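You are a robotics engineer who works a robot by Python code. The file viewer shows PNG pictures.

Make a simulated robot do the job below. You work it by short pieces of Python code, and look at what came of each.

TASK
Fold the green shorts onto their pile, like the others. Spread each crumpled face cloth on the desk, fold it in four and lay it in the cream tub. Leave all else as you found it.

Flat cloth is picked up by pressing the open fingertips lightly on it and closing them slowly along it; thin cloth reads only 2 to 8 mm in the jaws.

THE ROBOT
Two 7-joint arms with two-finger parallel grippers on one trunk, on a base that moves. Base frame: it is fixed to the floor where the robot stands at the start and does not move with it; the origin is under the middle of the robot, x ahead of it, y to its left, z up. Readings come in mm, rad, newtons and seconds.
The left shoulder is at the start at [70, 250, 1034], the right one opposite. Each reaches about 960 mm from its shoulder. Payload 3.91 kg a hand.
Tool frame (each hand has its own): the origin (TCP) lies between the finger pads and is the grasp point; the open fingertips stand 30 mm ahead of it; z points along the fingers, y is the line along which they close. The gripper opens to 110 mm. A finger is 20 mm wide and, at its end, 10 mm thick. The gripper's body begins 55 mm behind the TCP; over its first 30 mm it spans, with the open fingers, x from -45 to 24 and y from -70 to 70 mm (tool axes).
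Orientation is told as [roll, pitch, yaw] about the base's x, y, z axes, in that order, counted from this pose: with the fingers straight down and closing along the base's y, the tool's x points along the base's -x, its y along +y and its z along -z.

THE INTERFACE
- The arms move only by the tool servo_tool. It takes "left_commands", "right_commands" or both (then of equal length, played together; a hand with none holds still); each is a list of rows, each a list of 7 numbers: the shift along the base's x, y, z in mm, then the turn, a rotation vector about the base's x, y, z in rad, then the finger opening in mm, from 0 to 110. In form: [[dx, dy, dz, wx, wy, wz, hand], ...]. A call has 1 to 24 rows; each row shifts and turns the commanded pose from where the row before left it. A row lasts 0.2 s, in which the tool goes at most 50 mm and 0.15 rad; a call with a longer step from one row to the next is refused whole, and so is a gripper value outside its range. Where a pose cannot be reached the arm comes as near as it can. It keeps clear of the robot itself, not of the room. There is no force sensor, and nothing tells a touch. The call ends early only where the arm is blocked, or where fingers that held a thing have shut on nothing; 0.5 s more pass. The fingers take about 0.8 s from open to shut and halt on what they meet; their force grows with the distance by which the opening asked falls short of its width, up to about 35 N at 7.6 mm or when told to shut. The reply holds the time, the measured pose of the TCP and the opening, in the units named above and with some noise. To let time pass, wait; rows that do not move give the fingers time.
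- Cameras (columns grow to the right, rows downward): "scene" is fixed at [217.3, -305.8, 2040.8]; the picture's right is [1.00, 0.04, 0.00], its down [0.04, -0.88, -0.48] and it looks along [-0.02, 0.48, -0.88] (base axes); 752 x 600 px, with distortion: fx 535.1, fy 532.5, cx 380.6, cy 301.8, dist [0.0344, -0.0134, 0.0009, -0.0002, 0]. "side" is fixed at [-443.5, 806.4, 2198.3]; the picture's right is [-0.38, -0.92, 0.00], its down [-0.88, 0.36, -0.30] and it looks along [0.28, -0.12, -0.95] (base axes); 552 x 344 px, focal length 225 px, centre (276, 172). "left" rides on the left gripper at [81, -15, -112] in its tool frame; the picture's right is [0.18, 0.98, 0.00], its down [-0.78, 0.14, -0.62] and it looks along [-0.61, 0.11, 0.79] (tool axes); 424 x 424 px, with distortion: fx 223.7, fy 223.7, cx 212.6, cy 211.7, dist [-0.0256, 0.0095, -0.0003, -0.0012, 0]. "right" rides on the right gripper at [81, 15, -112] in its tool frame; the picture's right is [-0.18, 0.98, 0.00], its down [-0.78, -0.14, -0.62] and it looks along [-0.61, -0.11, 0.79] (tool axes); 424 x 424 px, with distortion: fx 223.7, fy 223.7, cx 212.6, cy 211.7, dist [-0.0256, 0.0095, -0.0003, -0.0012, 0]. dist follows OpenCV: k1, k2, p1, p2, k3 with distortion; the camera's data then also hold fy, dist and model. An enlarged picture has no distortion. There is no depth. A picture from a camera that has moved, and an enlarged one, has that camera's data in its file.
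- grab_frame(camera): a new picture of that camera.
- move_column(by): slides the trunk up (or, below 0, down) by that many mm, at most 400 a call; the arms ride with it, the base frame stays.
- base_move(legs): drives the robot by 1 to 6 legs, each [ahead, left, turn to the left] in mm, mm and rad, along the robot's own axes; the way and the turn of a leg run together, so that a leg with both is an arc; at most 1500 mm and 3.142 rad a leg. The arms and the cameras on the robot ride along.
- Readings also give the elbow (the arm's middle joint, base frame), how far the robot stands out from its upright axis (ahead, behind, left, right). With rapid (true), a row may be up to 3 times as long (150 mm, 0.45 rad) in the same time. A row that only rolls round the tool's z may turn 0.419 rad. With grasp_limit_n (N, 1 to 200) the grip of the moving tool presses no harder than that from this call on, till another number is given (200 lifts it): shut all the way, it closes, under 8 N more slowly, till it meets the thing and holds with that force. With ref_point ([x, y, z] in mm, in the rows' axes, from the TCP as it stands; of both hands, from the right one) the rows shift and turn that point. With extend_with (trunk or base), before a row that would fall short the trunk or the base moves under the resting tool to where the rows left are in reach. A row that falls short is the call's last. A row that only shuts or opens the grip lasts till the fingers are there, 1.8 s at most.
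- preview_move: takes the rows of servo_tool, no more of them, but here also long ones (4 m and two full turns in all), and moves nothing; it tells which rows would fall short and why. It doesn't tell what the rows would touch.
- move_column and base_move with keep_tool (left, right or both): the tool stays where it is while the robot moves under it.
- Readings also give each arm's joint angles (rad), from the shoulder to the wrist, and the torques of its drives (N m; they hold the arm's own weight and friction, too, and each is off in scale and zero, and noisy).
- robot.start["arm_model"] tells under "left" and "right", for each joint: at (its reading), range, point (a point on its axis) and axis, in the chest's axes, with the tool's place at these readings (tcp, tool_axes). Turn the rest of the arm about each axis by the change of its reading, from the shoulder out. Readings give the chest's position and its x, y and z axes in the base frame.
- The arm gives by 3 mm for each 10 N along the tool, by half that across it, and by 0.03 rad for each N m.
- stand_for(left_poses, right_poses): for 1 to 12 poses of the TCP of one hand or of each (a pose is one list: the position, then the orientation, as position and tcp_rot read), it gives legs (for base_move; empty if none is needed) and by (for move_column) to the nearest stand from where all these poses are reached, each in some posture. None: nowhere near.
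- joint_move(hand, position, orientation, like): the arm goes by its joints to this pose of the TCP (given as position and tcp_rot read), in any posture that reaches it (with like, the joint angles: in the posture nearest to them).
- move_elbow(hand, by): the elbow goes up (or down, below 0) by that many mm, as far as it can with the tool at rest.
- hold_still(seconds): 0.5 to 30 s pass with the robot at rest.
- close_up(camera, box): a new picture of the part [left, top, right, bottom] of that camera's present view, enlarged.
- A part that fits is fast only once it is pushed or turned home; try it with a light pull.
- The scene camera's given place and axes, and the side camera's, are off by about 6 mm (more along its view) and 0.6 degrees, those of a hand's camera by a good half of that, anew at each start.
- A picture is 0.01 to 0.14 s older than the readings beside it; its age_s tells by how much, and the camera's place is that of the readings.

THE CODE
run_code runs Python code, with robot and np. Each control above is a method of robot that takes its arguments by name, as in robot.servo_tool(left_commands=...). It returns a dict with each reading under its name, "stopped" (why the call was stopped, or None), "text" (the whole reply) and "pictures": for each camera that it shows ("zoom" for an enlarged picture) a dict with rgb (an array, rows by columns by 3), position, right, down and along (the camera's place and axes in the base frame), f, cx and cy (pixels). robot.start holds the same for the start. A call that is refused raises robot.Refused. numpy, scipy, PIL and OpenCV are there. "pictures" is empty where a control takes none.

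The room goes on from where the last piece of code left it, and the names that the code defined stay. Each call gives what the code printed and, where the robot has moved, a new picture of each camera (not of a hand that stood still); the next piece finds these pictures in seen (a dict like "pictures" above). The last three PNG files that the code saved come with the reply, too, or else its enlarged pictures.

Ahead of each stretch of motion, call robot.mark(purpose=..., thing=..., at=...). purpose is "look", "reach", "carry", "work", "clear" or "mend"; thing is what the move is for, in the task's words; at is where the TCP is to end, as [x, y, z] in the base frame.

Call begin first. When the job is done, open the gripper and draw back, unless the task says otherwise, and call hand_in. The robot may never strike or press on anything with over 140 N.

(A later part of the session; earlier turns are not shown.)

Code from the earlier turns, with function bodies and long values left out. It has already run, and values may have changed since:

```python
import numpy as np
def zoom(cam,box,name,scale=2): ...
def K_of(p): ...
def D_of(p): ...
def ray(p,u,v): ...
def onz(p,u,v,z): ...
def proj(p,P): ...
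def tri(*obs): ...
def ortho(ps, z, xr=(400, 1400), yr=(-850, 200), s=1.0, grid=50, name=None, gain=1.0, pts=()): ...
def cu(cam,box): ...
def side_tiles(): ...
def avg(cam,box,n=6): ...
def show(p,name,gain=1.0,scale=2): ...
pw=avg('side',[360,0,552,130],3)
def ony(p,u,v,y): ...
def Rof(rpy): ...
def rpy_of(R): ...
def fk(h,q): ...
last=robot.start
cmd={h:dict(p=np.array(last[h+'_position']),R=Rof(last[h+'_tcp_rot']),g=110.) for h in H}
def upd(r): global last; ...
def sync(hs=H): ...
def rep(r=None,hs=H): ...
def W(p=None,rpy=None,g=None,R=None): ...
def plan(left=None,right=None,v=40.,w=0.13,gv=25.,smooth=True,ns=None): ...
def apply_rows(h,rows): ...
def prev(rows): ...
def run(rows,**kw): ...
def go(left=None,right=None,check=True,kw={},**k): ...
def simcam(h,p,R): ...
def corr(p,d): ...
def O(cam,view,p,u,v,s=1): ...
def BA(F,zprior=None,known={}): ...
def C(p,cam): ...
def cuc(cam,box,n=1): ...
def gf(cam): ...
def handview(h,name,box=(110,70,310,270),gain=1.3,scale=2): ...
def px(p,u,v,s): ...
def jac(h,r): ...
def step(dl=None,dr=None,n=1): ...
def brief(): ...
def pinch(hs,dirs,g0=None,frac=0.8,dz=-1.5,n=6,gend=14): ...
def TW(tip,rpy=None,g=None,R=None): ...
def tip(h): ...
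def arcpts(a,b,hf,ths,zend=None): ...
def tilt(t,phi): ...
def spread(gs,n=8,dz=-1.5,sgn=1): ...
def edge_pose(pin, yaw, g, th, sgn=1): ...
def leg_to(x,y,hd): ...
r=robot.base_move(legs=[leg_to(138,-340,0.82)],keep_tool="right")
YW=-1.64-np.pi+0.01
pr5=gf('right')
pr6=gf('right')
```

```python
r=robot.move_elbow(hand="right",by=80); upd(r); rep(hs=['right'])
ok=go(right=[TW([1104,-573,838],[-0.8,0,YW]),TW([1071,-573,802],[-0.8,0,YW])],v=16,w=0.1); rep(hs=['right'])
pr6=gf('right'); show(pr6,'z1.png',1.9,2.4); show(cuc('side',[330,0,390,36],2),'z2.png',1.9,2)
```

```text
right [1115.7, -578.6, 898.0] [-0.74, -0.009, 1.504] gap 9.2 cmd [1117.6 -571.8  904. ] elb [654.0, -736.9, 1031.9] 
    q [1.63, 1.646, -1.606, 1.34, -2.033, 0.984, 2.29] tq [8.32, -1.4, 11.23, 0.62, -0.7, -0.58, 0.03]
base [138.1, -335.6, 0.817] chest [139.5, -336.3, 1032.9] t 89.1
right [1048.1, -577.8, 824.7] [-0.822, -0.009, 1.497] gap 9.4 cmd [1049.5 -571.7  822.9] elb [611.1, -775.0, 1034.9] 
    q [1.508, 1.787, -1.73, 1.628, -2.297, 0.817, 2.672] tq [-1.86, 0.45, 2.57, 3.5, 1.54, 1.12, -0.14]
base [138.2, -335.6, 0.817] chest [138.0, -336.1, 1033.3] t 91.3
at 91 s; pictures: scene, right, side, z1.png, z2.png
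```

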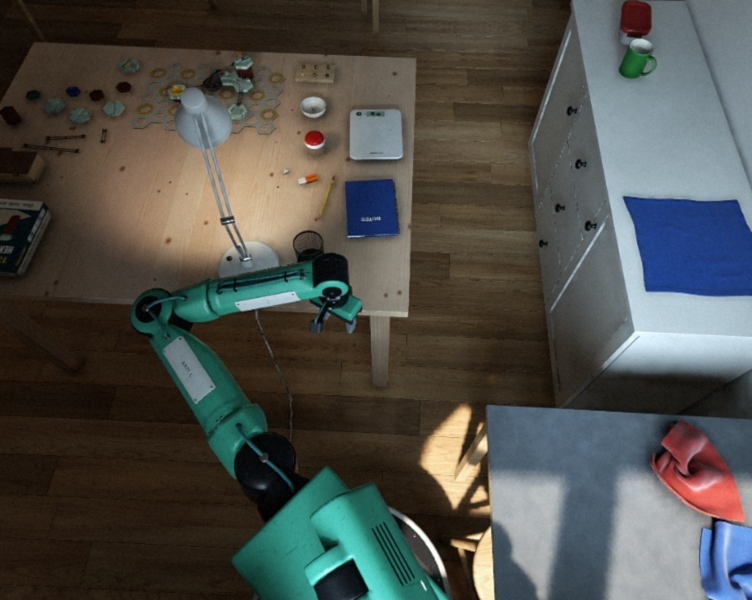

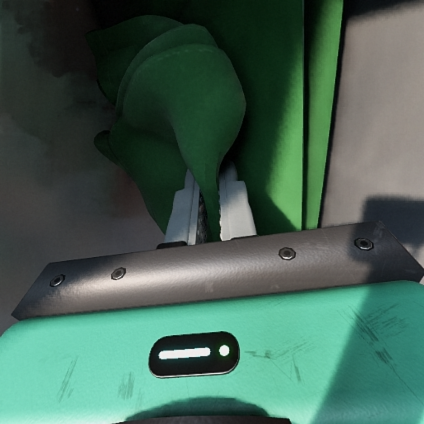

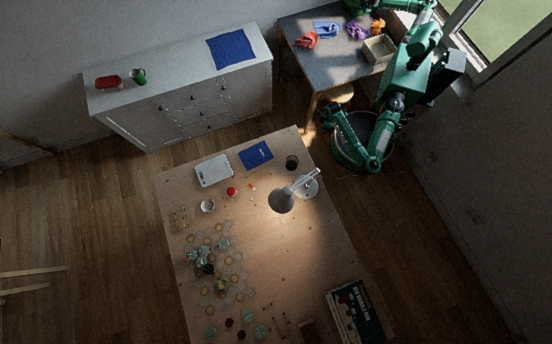

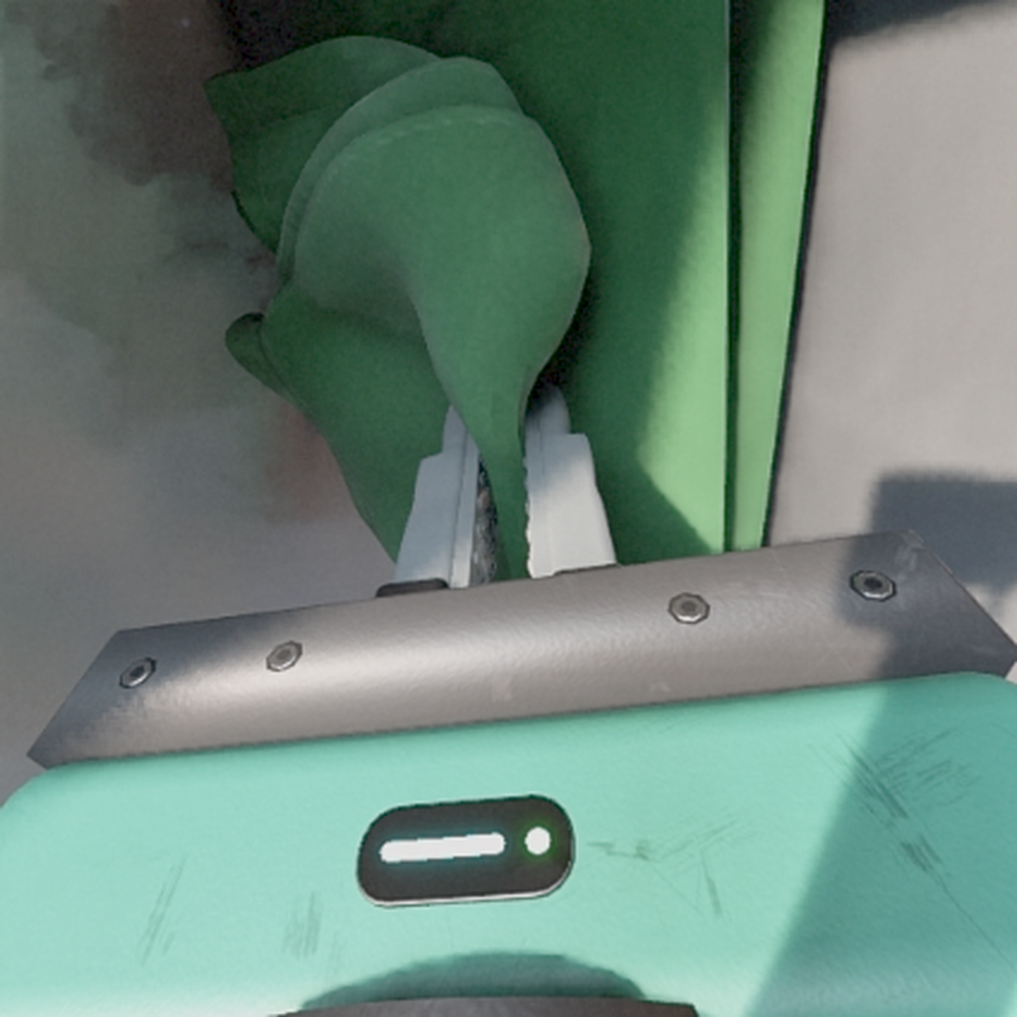

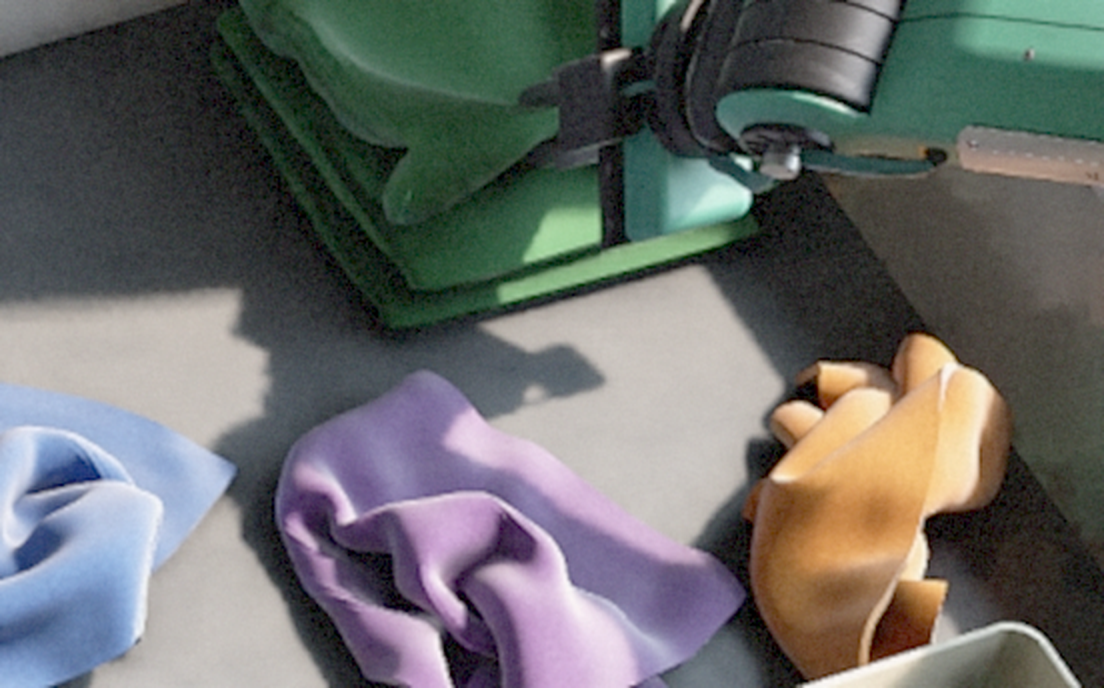

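```python
cmd['right']['p']=cmd['right']['p']+[-1.5,-6.3,-6.3]
robot.mark(purpose="clear",thing="green shorts",at=[960,-578,900])
ok=go(right=[TW([1068,-578,806],[-0.8,0,YW],0),TW([1074,-578,816],[-0.8,0,YW],36),TW([1030,-578,832],[-0.78,0,YW],40),TW([985,-575,880],[-0.6,0,YW],50)],v=[10,15,15,30],gv=18); rep(hs=['right'])
pr6=gf('right'); show(pr6,'z1.png',1.9,2.4); show(cuc('side',[330,0,390,36],2),'z2.png',1.9,2)
```

```text
right [966.9, -574.4, 906.1] [-0.59, -0.009, 1.498] gap 50.4 cmd [ 968.1 -574.   904.8] elb [572.9, -801.0, 1033.0] 
    q [1.585, 1.904, -1.497, 1.817, -1.986, 1.246, 2.435] tq [2.19, -0.76, 10.84, 0.35, -0.62, -0.4, -0.05]
base [138.1, -335.6, 0.817] chest [139.0, -336.3, 1032.9] t 94.0
at 94 s; pictures: scene, right, side, z1.png, z2.png
```

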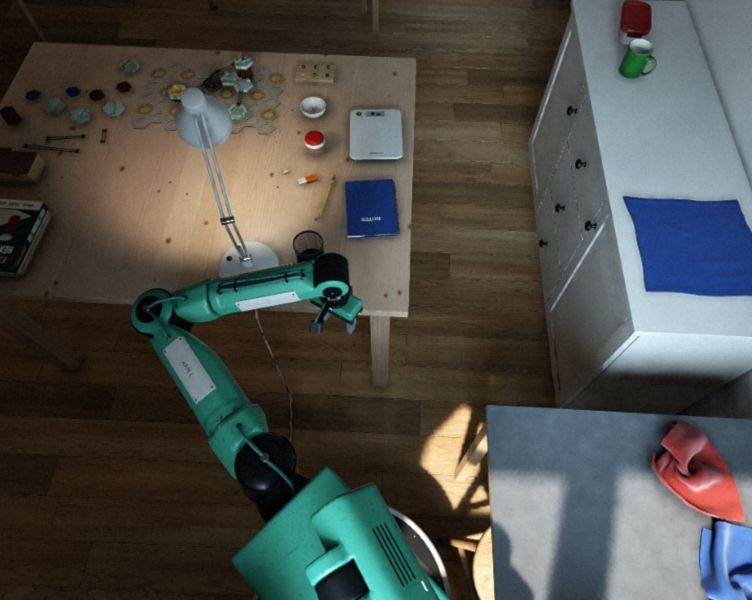

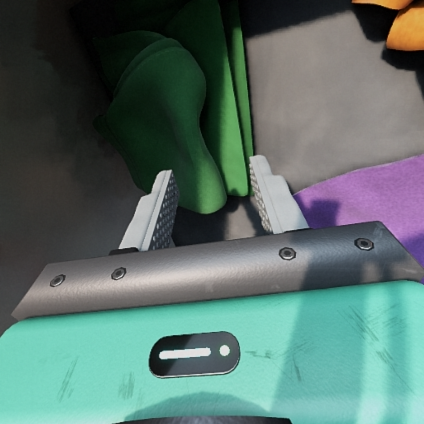

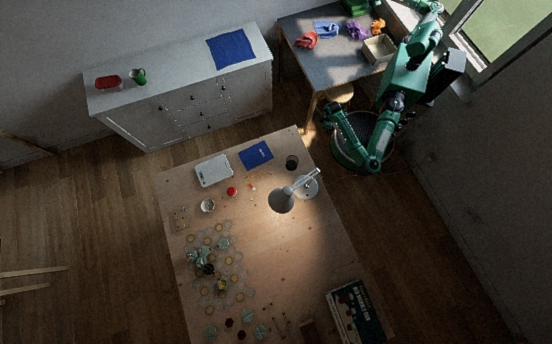

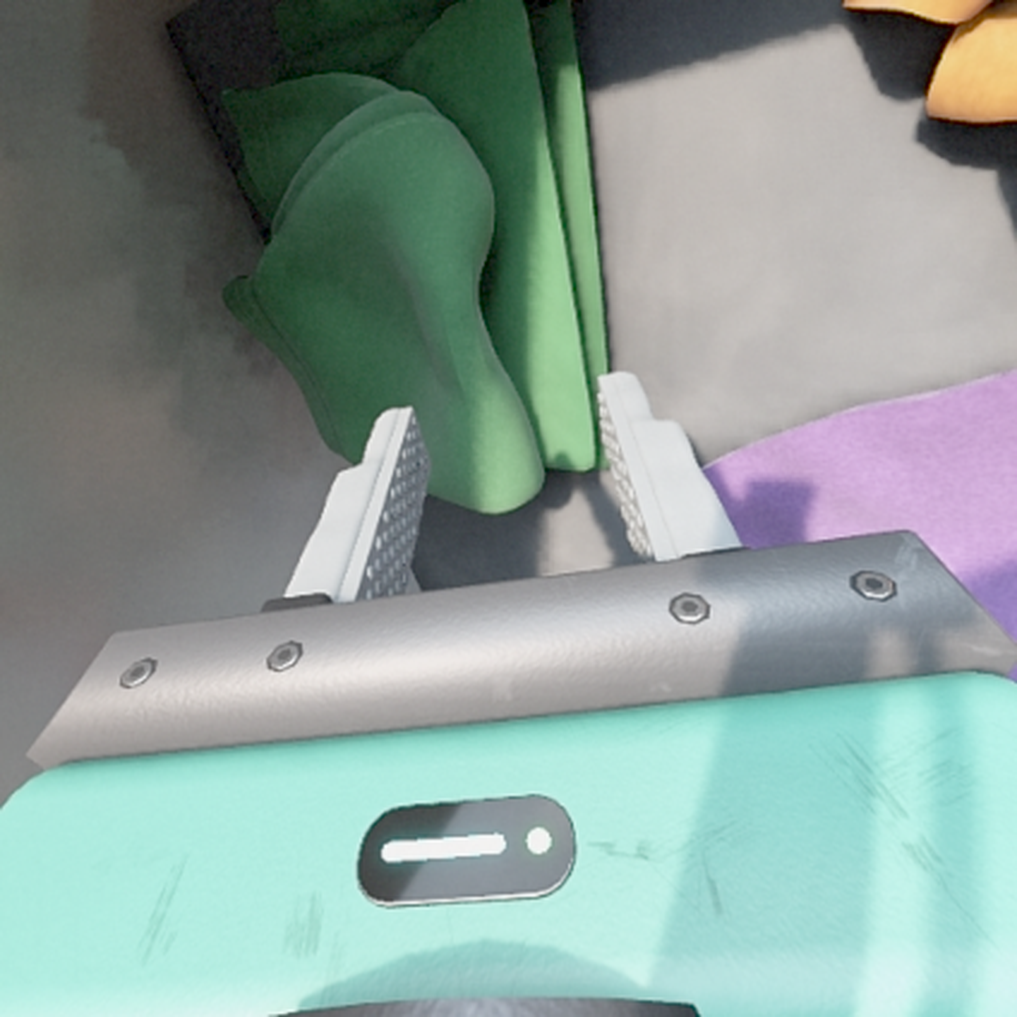

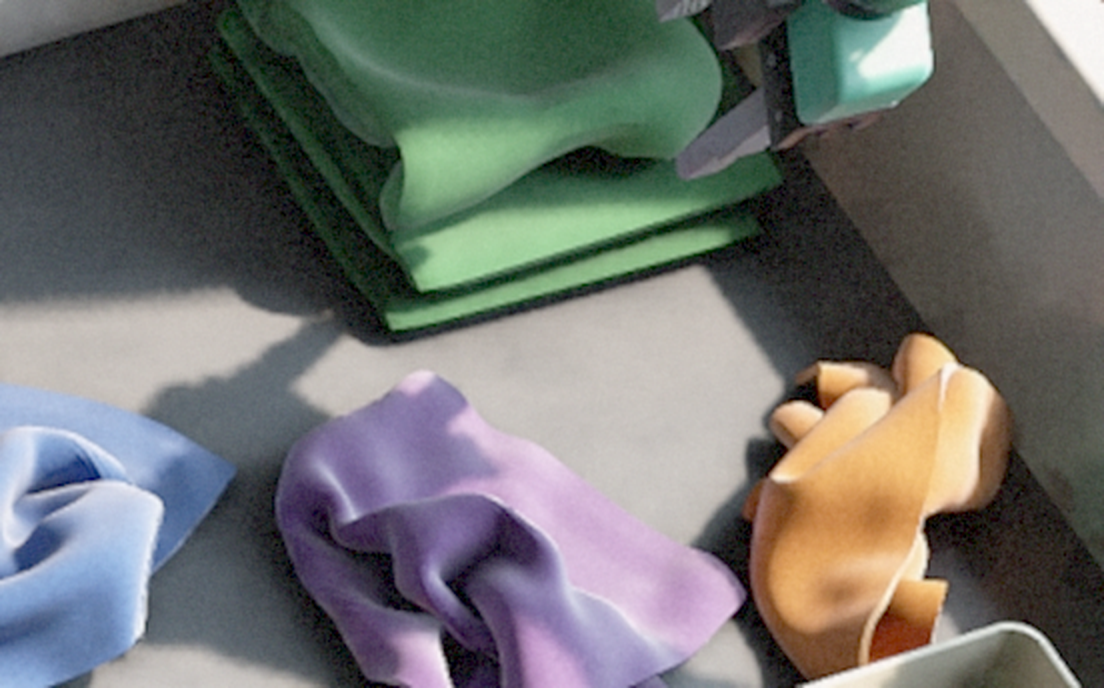

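```python
pq=cuc('side',[330,0,390,36],2)
print('near-left',tri((pr6,*px(pr6,505,505,2.4)),(pq,*px(pq,400,228,2))))
print('mullion',onz(C(pw,'side'),520/2,215/2,878),onz(C(pw,'side'),560/2,262/2,878))
robot.mark(purpose="work",thing="green shorts",at=[1070,-585,835])
ok=go(right=[TW([1030,-578,930],[-0.3,-0.1,-4.2],75),TW([1085,-583,935],[0,0.1,-3.14],95)],v=40,w=0.145); rep(hs=['right'])
pr7=gf('right'); show(pr7,'z1.png',1.9,2.4); ortho([pr7],805,xr=(950,1300),yr=(-780,-400),s=2.5,name='z2.png',gain=2)
```

```text
near-left (array([1048.7, -483.8,  807.3]), [13.3, 13.3])
mullion [ 440.39428809 -903.2284137   878.        ] [ 347.36863399 -905.61374292  878.        ]
right [1081.4, -583.3, 965.0] [0.007, 0.098, 3.133] gap 95.4 cmd [1082.  -583.   964.9] elb [713.0, -658.9, 1049.9] 
    q [1.712, 1.395, -1.333, 0.874, -1.833, 1.78, 0.269] tq [12.0, -3.64, 8.06, 3.32, -0.35, -0.14, -0.01]
base [138.1, -335.6, 0.817] chest [140.0, -335.9, 1032.6] t 97.0
at 97 s; pictures: scene, right, side, z1.png, z2.png
```

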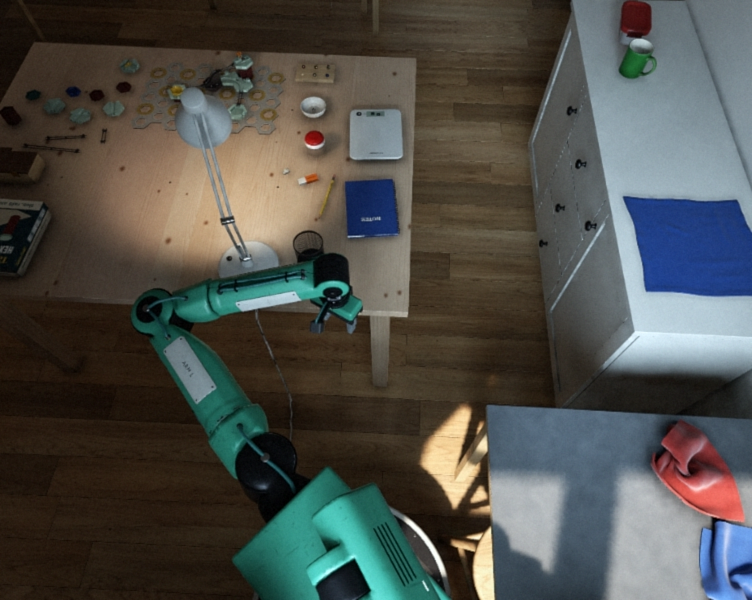

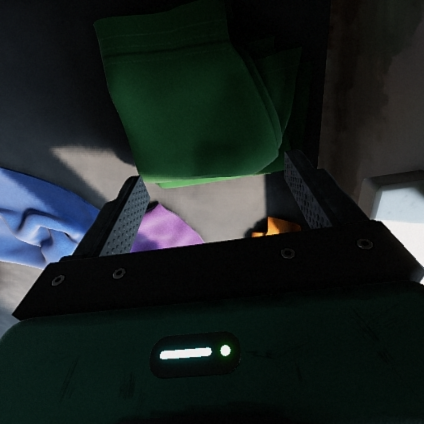

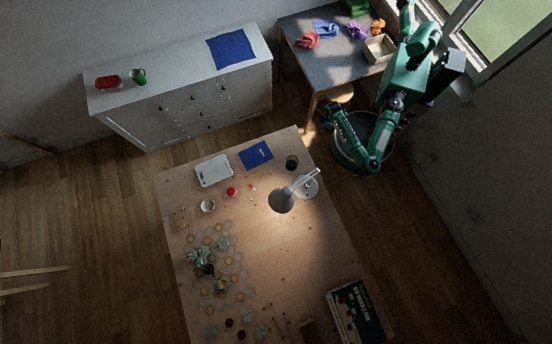

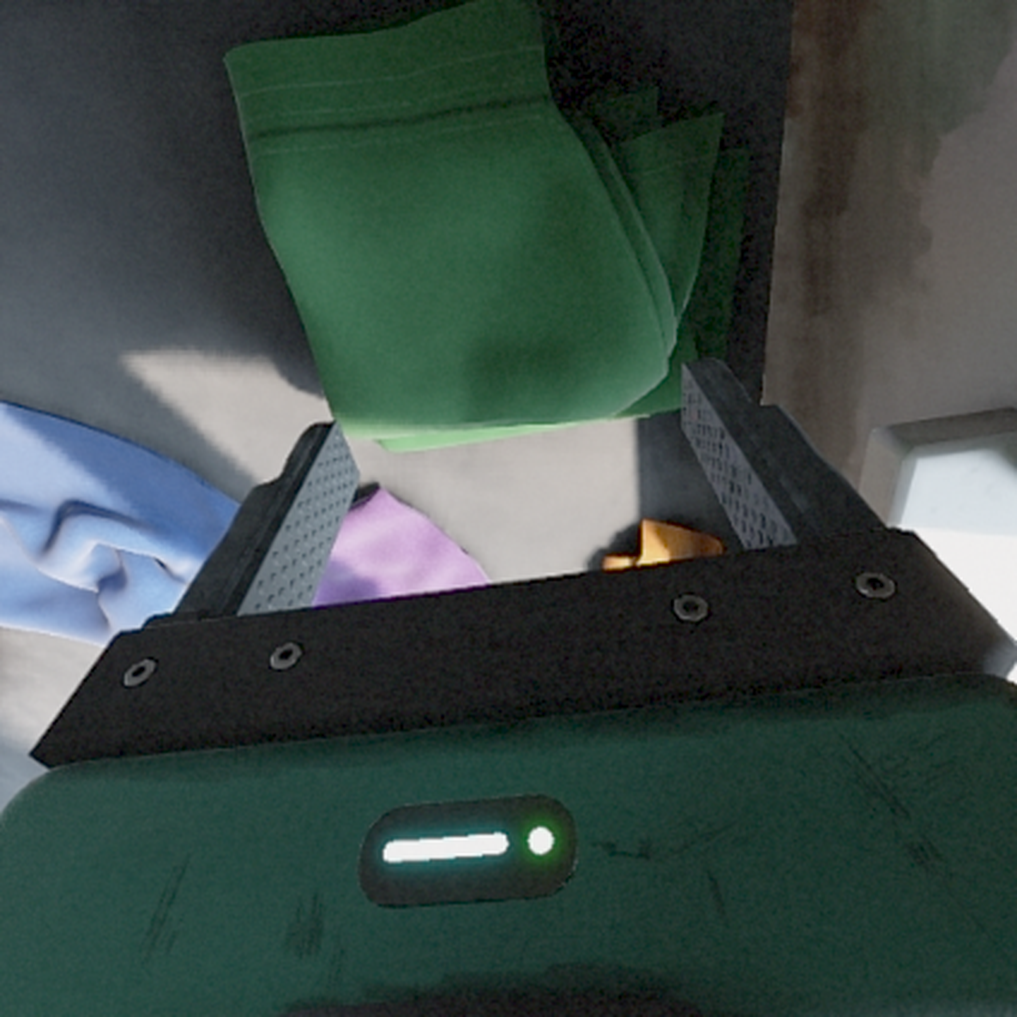

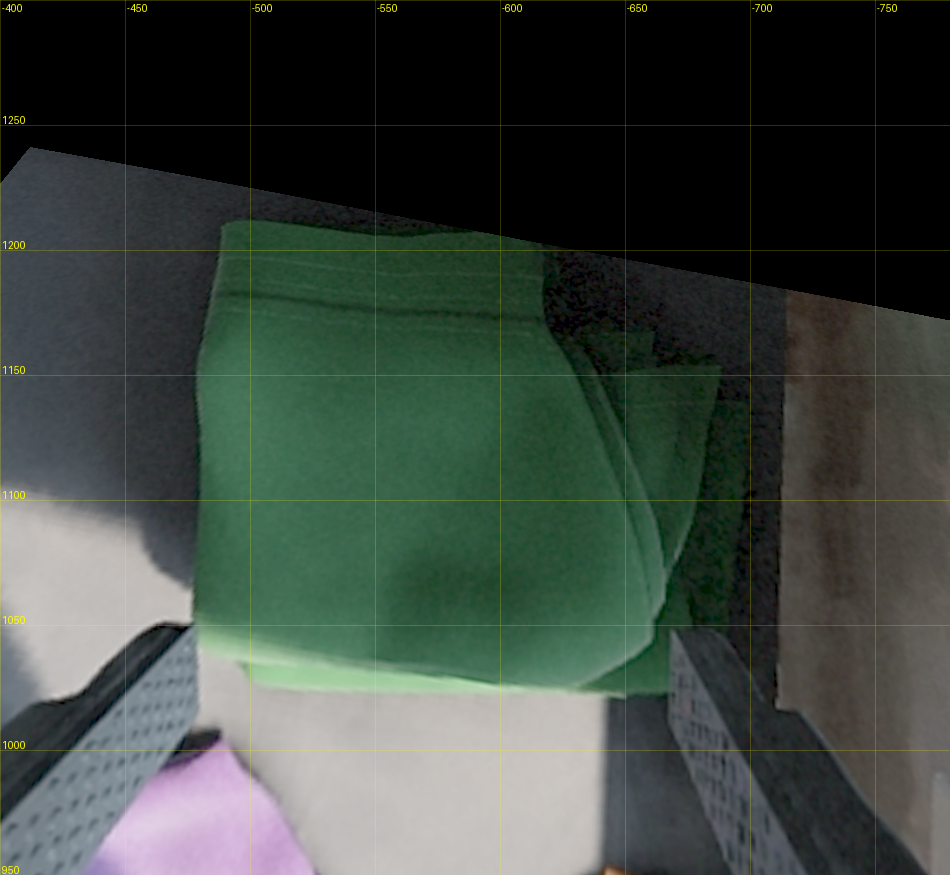

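```python
ok=go(right=[TW([1056,-576,860],[0,0.05,-3.14],56),TW([1052,-574,808],[0,0.05,-3.14],56)],v=[40,18]); brief()
for i in range(4):
    if last['right_position'][2]-cmd['right']['p'][2]>1.8: break
    step(dr=[0,0,-3]); brief()
pr7=gf('right'); show(pr7,'z1.png',1.9,2.4); show(cuc('side',[330,0,390,36],2),'z2.png',1.9,2)
```

```text
left [95.7, 253.2, 931.6] dz 0.3 gap 57.8 tq [11.25, 0.56, 6.63, -0.6] | right [1048.8, -574.3, 840.6] dz 2.6 gap 56.4 tq [9.15, 3.87, 8.14, 1.12]
at 99 s; pictures: scene, right, side, z1.png, z2.png
```

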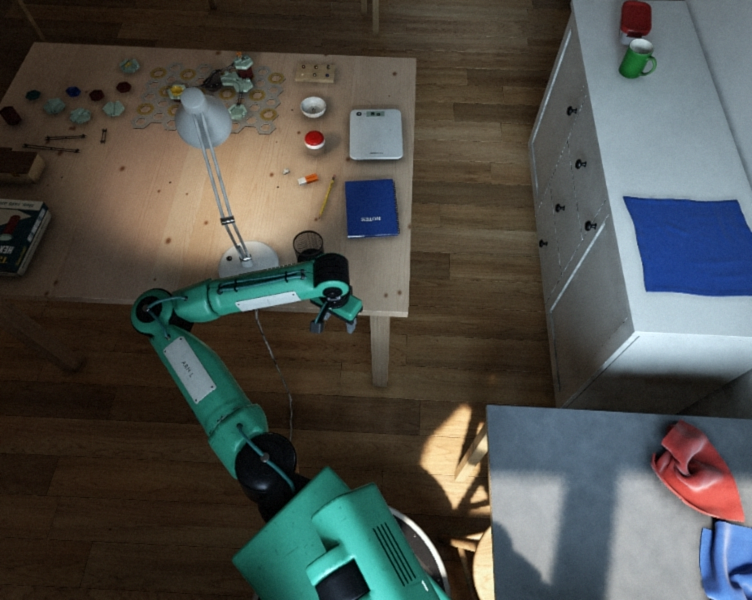

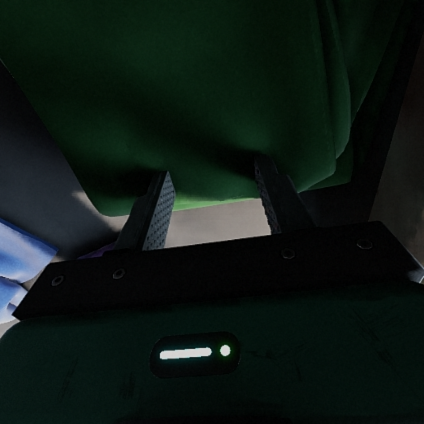

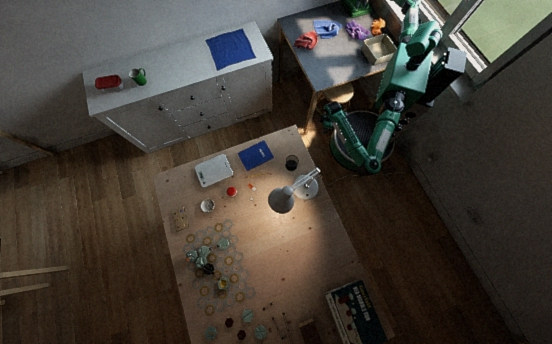

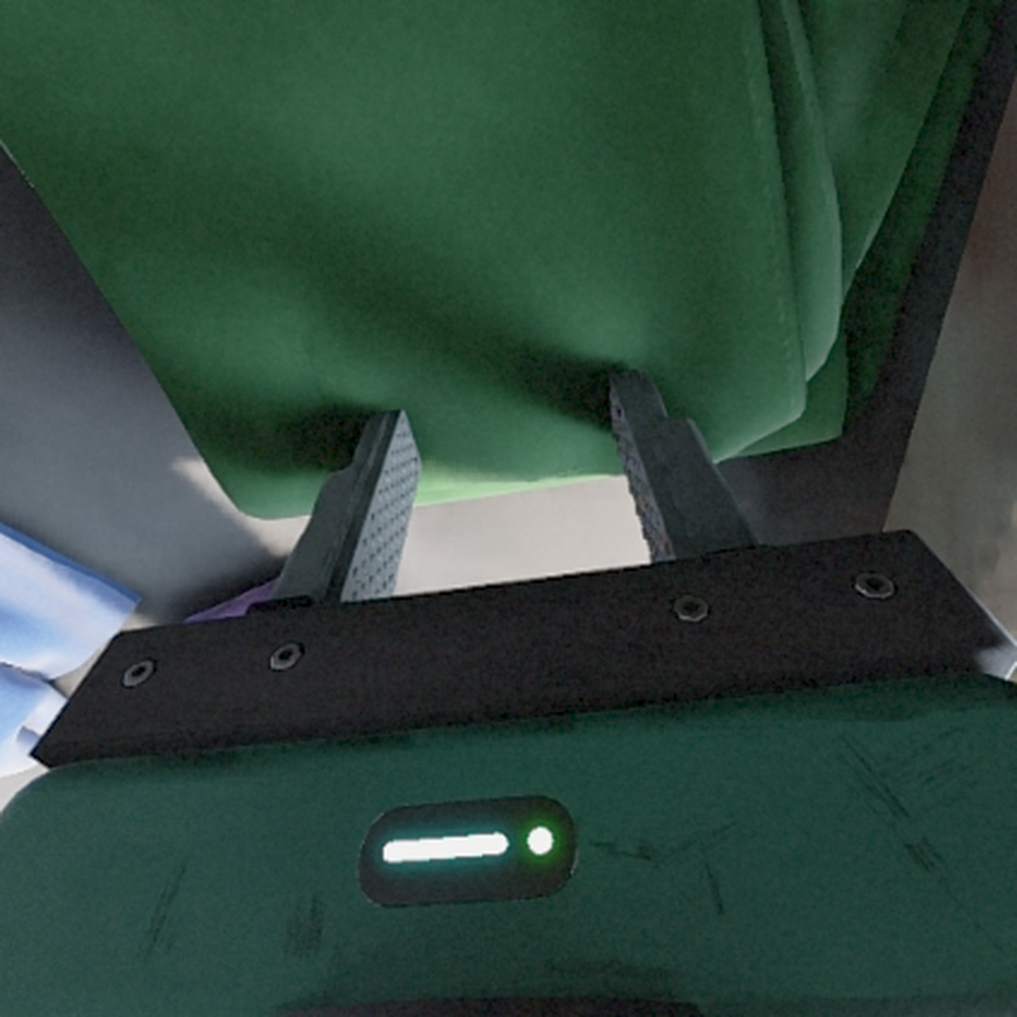

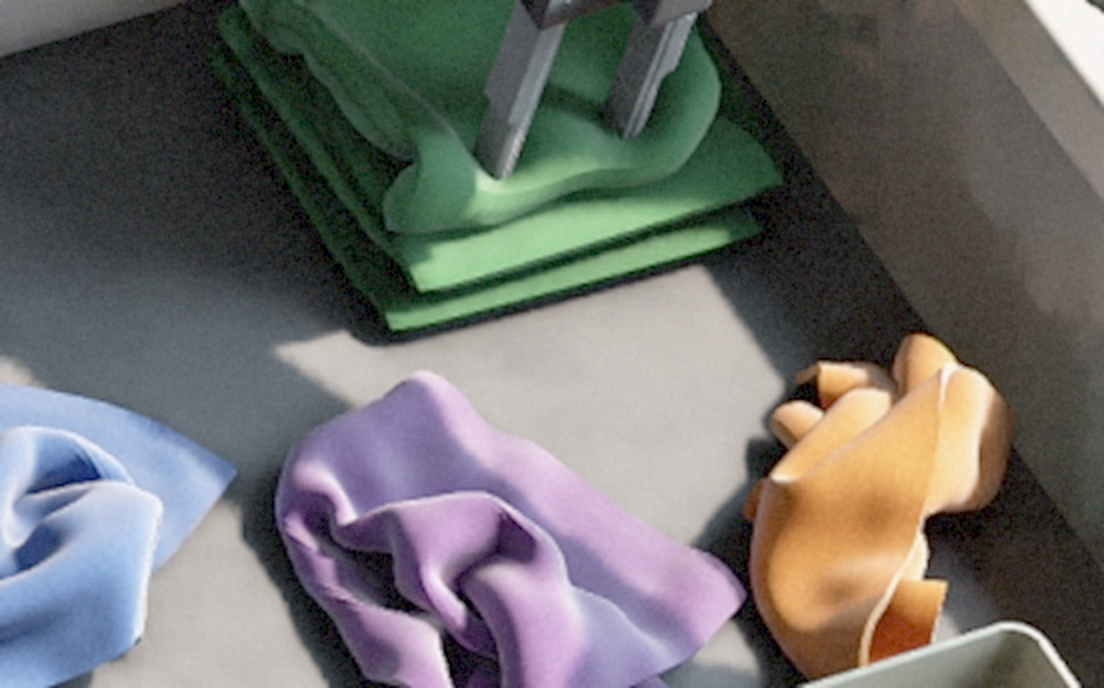

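```python
ok=go(right=[TW([1062,-572,850],[0,0.1,-3.14],56),TW([1150,-552,865],[0,0.35,-3.14],62),TW([1172,-550,812],[0,0.42,-3.14],62)],v=[25,35,18]); brief()
pr7=gf('right'); show(pr7,'z1.png',1.9,2.4); show(cuc('side',[330,0,390,36],2),'z2.png',1.9,2)
```

```text
left [96.1, 253.0, 931.9] dz 0.6 gap 57.8 tq [10.59, 1.78, 6.82, 0.07] | right [1158.8, -550.7, 840.7] dz 1.3 gap 62.2 tq [13.9, 4.6, 8.1, 1.37]
at 103 s; pictures: scene, right, side, z1.png, z2.png
```

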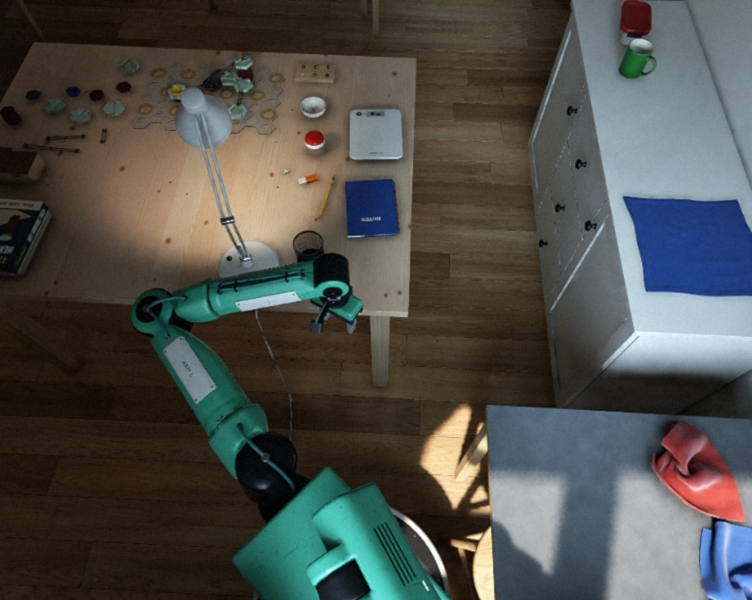

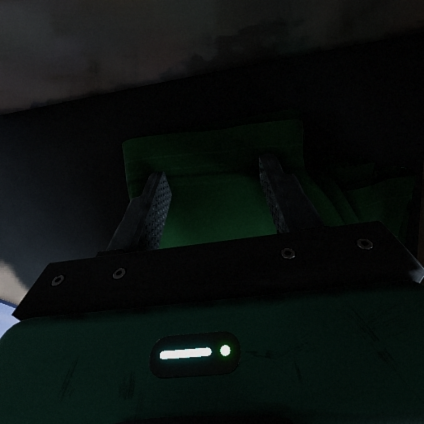

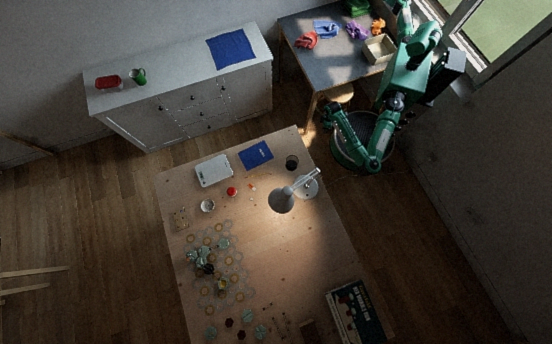

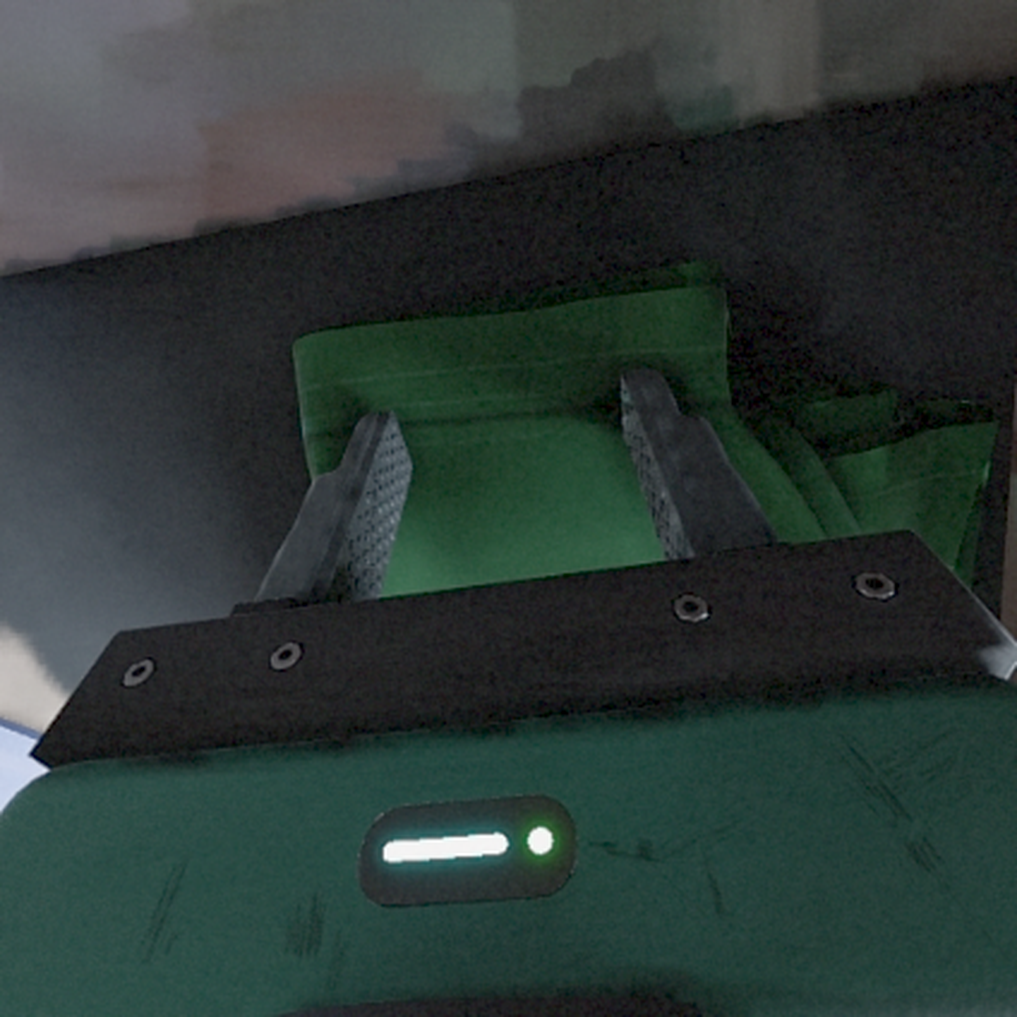

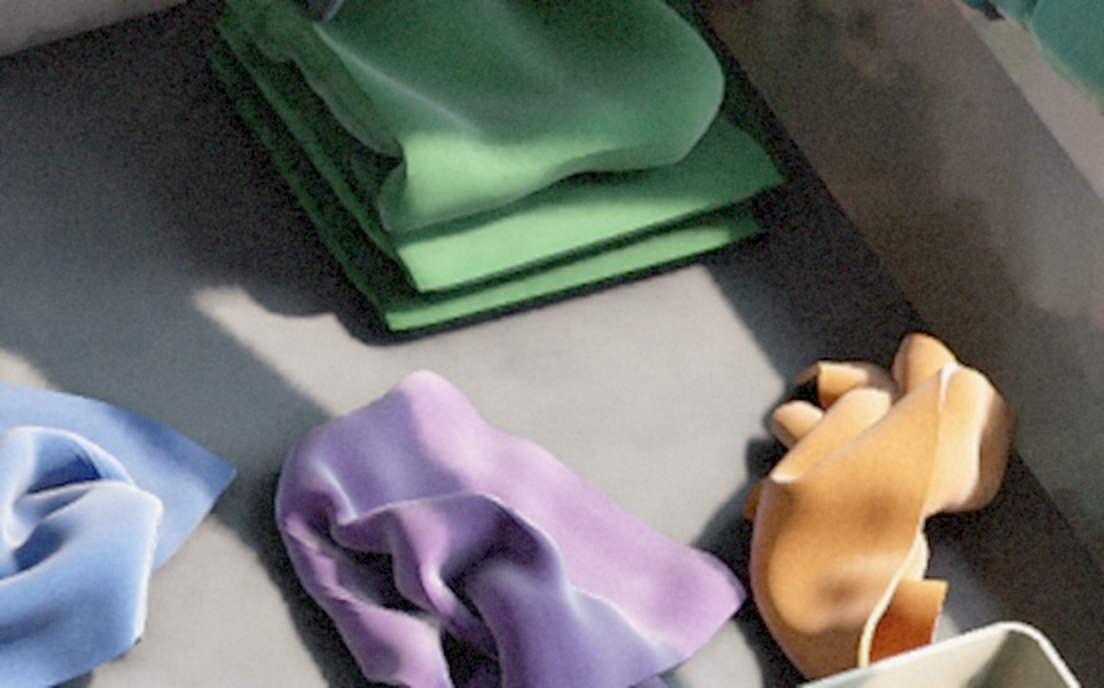

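```python
robot.mark(purpose="clear",thing="green shorts",at=[900,-540,990])
ok=go(right=[TW([1160,-550,865],[0,0.4,-3.14],60),TW([925,-545,945],[0,0.25,-3.14],50)],v=[25,45]); rep(hs=['right'])
pr8=gf('right'); show(pr8,'z1.png',1.4,2.4)
uv=proj(pr8,[[830,-630,790]])[0]; print(uv)
po1=cuc('right',[uv[0]-95,uv[1]-95,uv[0]+95,uv[1]+95],3); show(po1,'z2.png',1.4,2.4)
show(cuc('side',[330,0,390,36],2),'z3.png',1.9,2)
```

```text
right [916.7, -545.0, 974.2] [0.005, 0.251, 3.129] gap 49.2 cmd [ 917.6 -545.   974.1] elb [607.9, -777.2, 1033.0] 
    q [1.648, 1.794, -1.295, 1.758, -1.707, 1.74, 0.754] tq [4.9, -2.42, 10.77, 0.36, -0.32, -0.08, -0.08]
base [138.1, -335.5, 0.817] chest [139.5, -336.1, 1032.3] t 105.8
[283.7701744  201.89890959]
at 106 s; pictures: scene, right, side, z1.png, z2.png, z3.png
```

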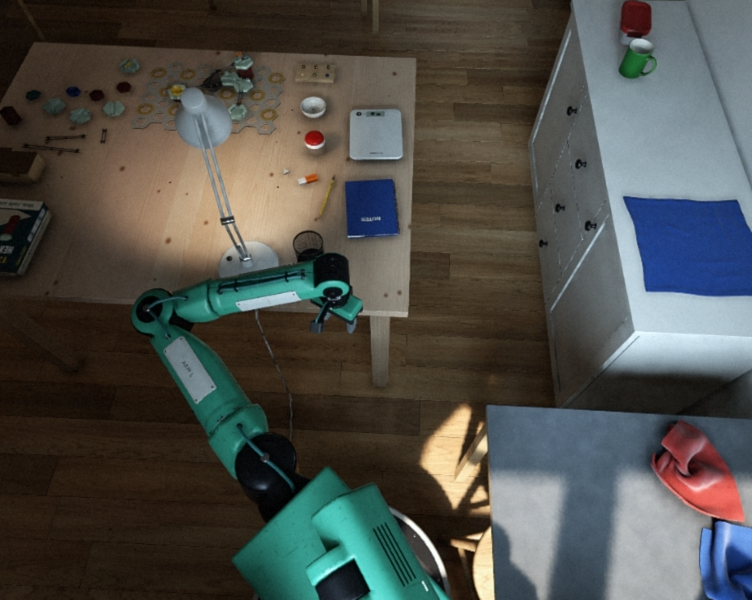

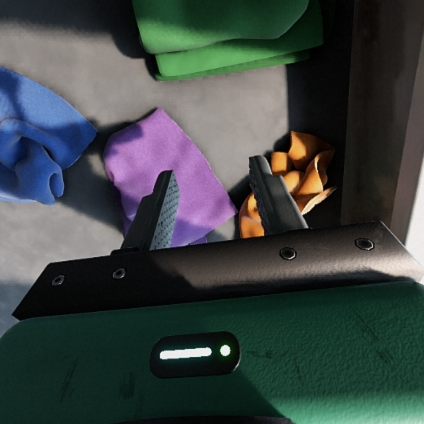

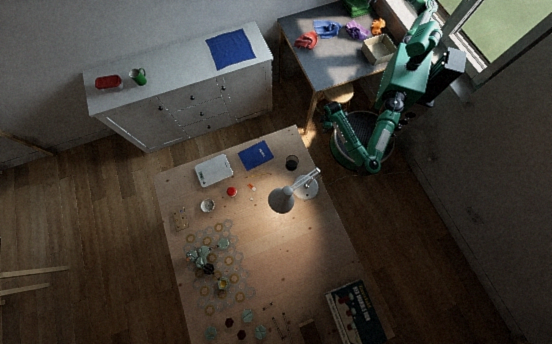

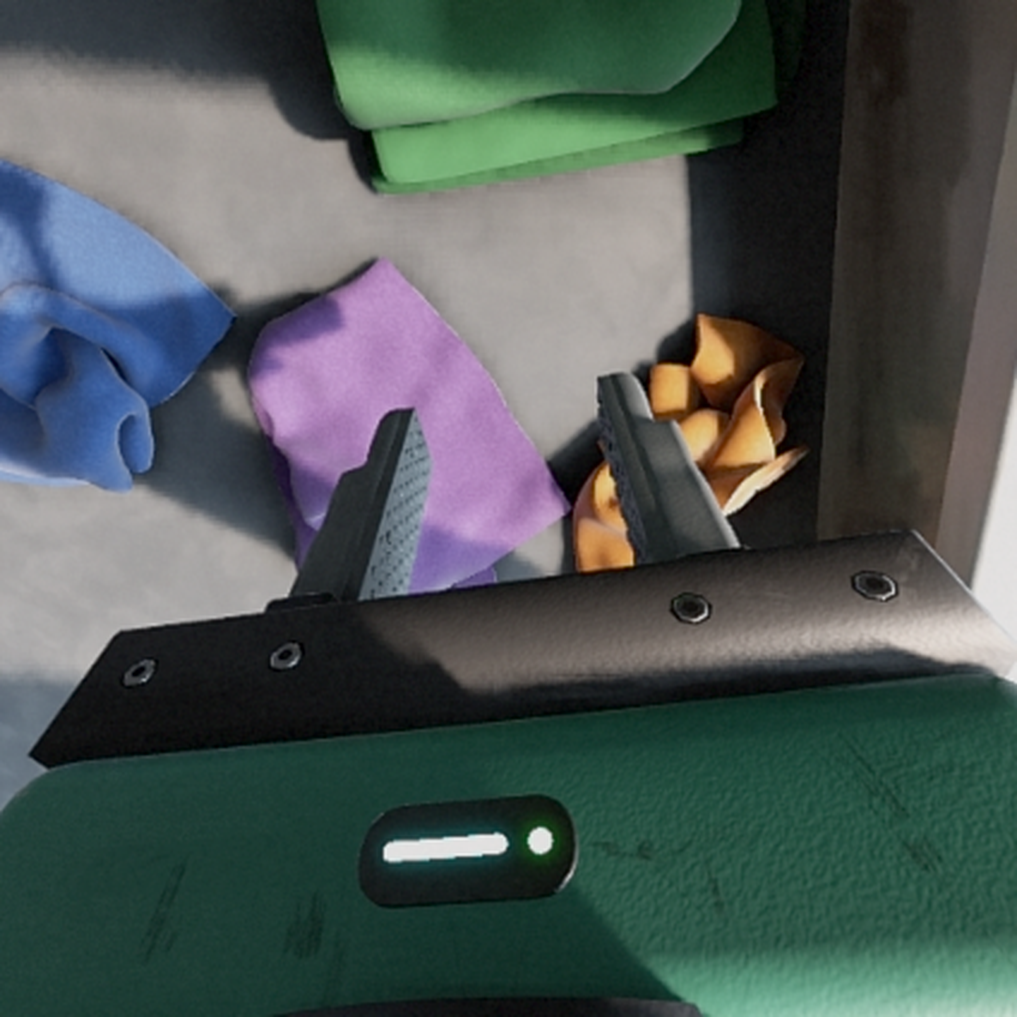

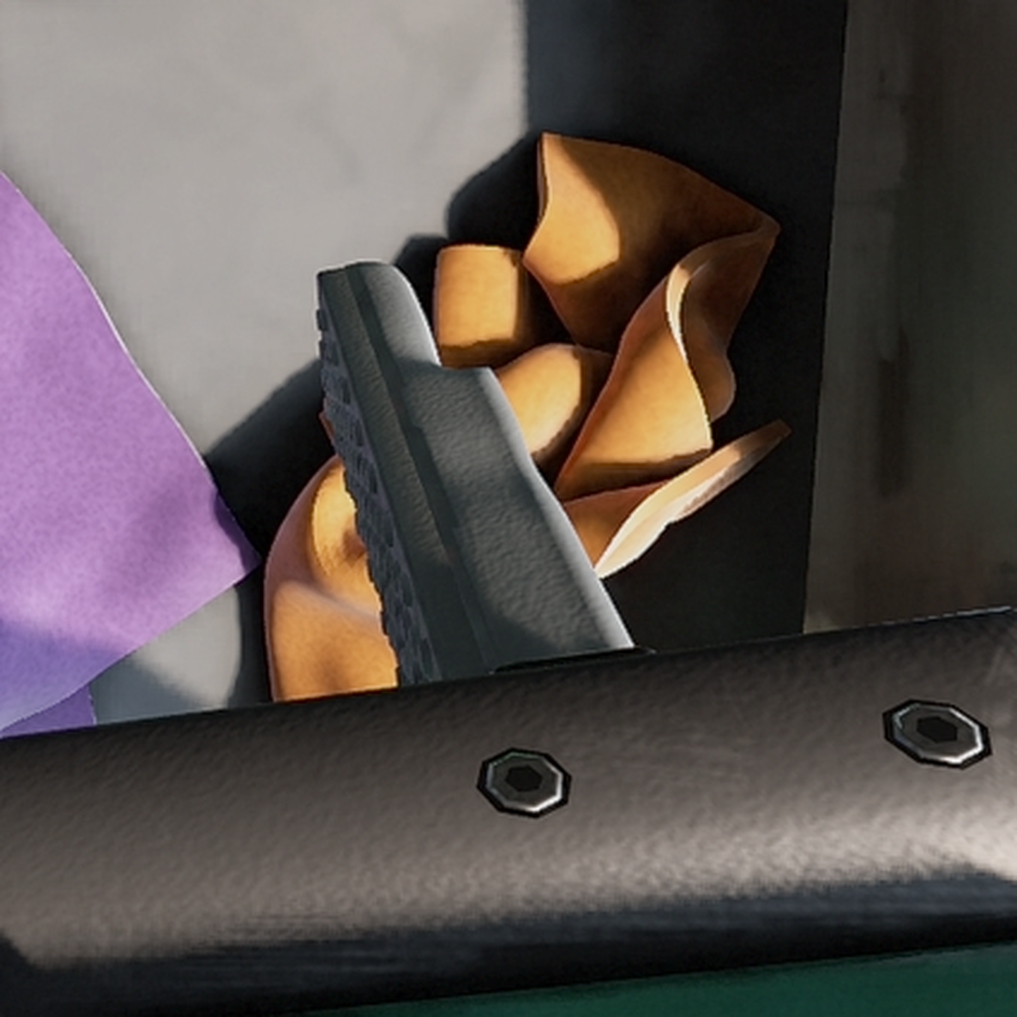

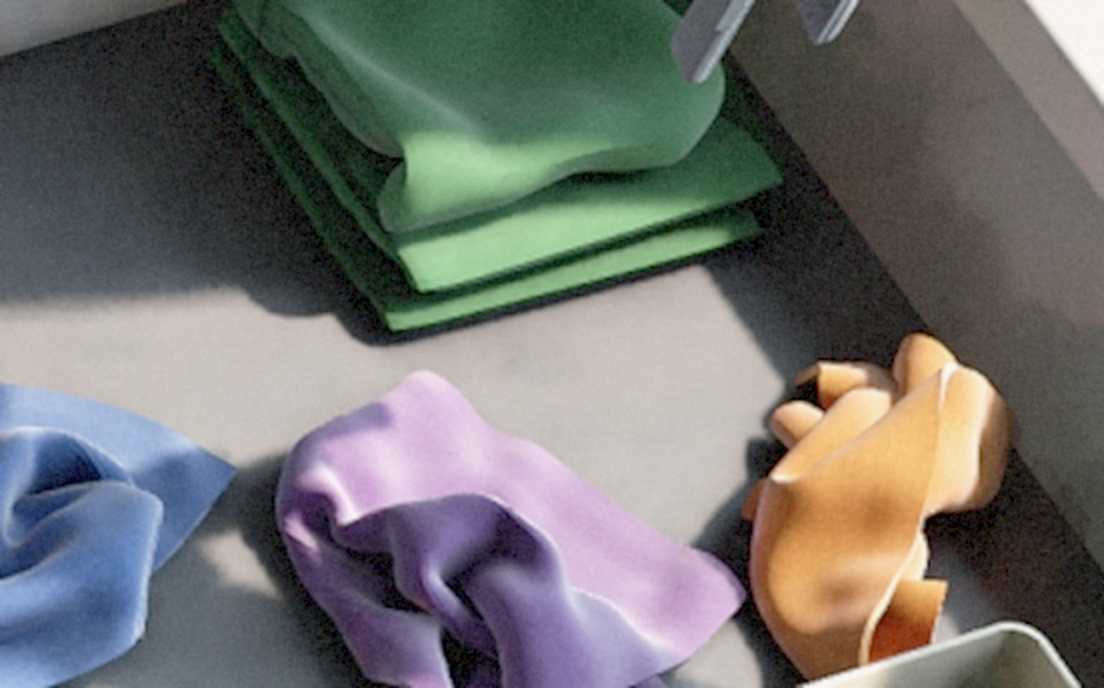

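```python
pq=cuc('side',[330,0,390,36],3)
def T2(a,b): return tri((a[0],*px(a[0],a[1],a[2],a[3])),(b[0],*px(b[0],b[1],b[2],b[3])))
print('P1',T2((pr8,384,258,2.4),(pq,424,371,2)),onz(pr8,*px(pr8,384,258,2.4),765))
print('P2',T2((pr8,570,509,2.4),(pq,745,598,2)),onz(pr8,*px(pr8,570,509,2.4),765))
print('b3',T2((pr8,235,317,2.4),(pq,236,470,2)))
print('O1',T2((po1,542,133,2.4),(pq,818,364,2)))
print('O2',T2((po1,785,425,2.4),(pq,1010,420,2)), T2((po1,785,425,2.4),(pq,950,367,2)))
print('packet r',T2((pr8,668,92,2.4),(pq,680,162,2)),'packet l',T2((pr8,358,127,2.4),(pq,390,230,2)),'pile',T2((pr8,777,103,2.4),(pq,782,178,2)),T2((pr8,385,180,2.4),(pq,418,290,2)))
uv=proj(pr8,[[900,-480,780]])[0]
pu1=cuc('right',[60,80,260,280],2); show(pu1,'z1.png',1.2,2.4)
pu2=cuc('side',[340,15,380,45],3); show(pu2,'z2.png',1.4,2)
```

```text
P1 (array([ 988.1, -479.1,  768.1]), [1.0, 1.0]) [ 989.13774986 -477.70138552  765.        ]
P2 (array([ 815.2, -557.7,  762. ]), [2.8, 2.8]) [ 814.67239306 -559.94638584  765.        ]
b3 (array([ 974.5, -377.4,  760.5]), [1.0, 1.0])
O1 (array([ 925. , -652.5,  765.4]), [0.4, 0.4])
O2 (array([ 842.8, -702.1,  786.2]), [5.0, 5.0]) (array([ 858.6, -679.6,  811.8]), [15.2, 15.2])
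packet r (array([1033.9, -634.5,  789.4]), [3.4, 3.4]) packet l (array([1047.4, -486.9,  789.8]), [1.0, 1.0]) pile (array([1022.1, -689.4,  775.5]), [4.2, 4.2]) (array([1023.9, -492.1,  777.5]), [0.6, 0.6])
at 106 s; pictures: z1.png, z2.png
```

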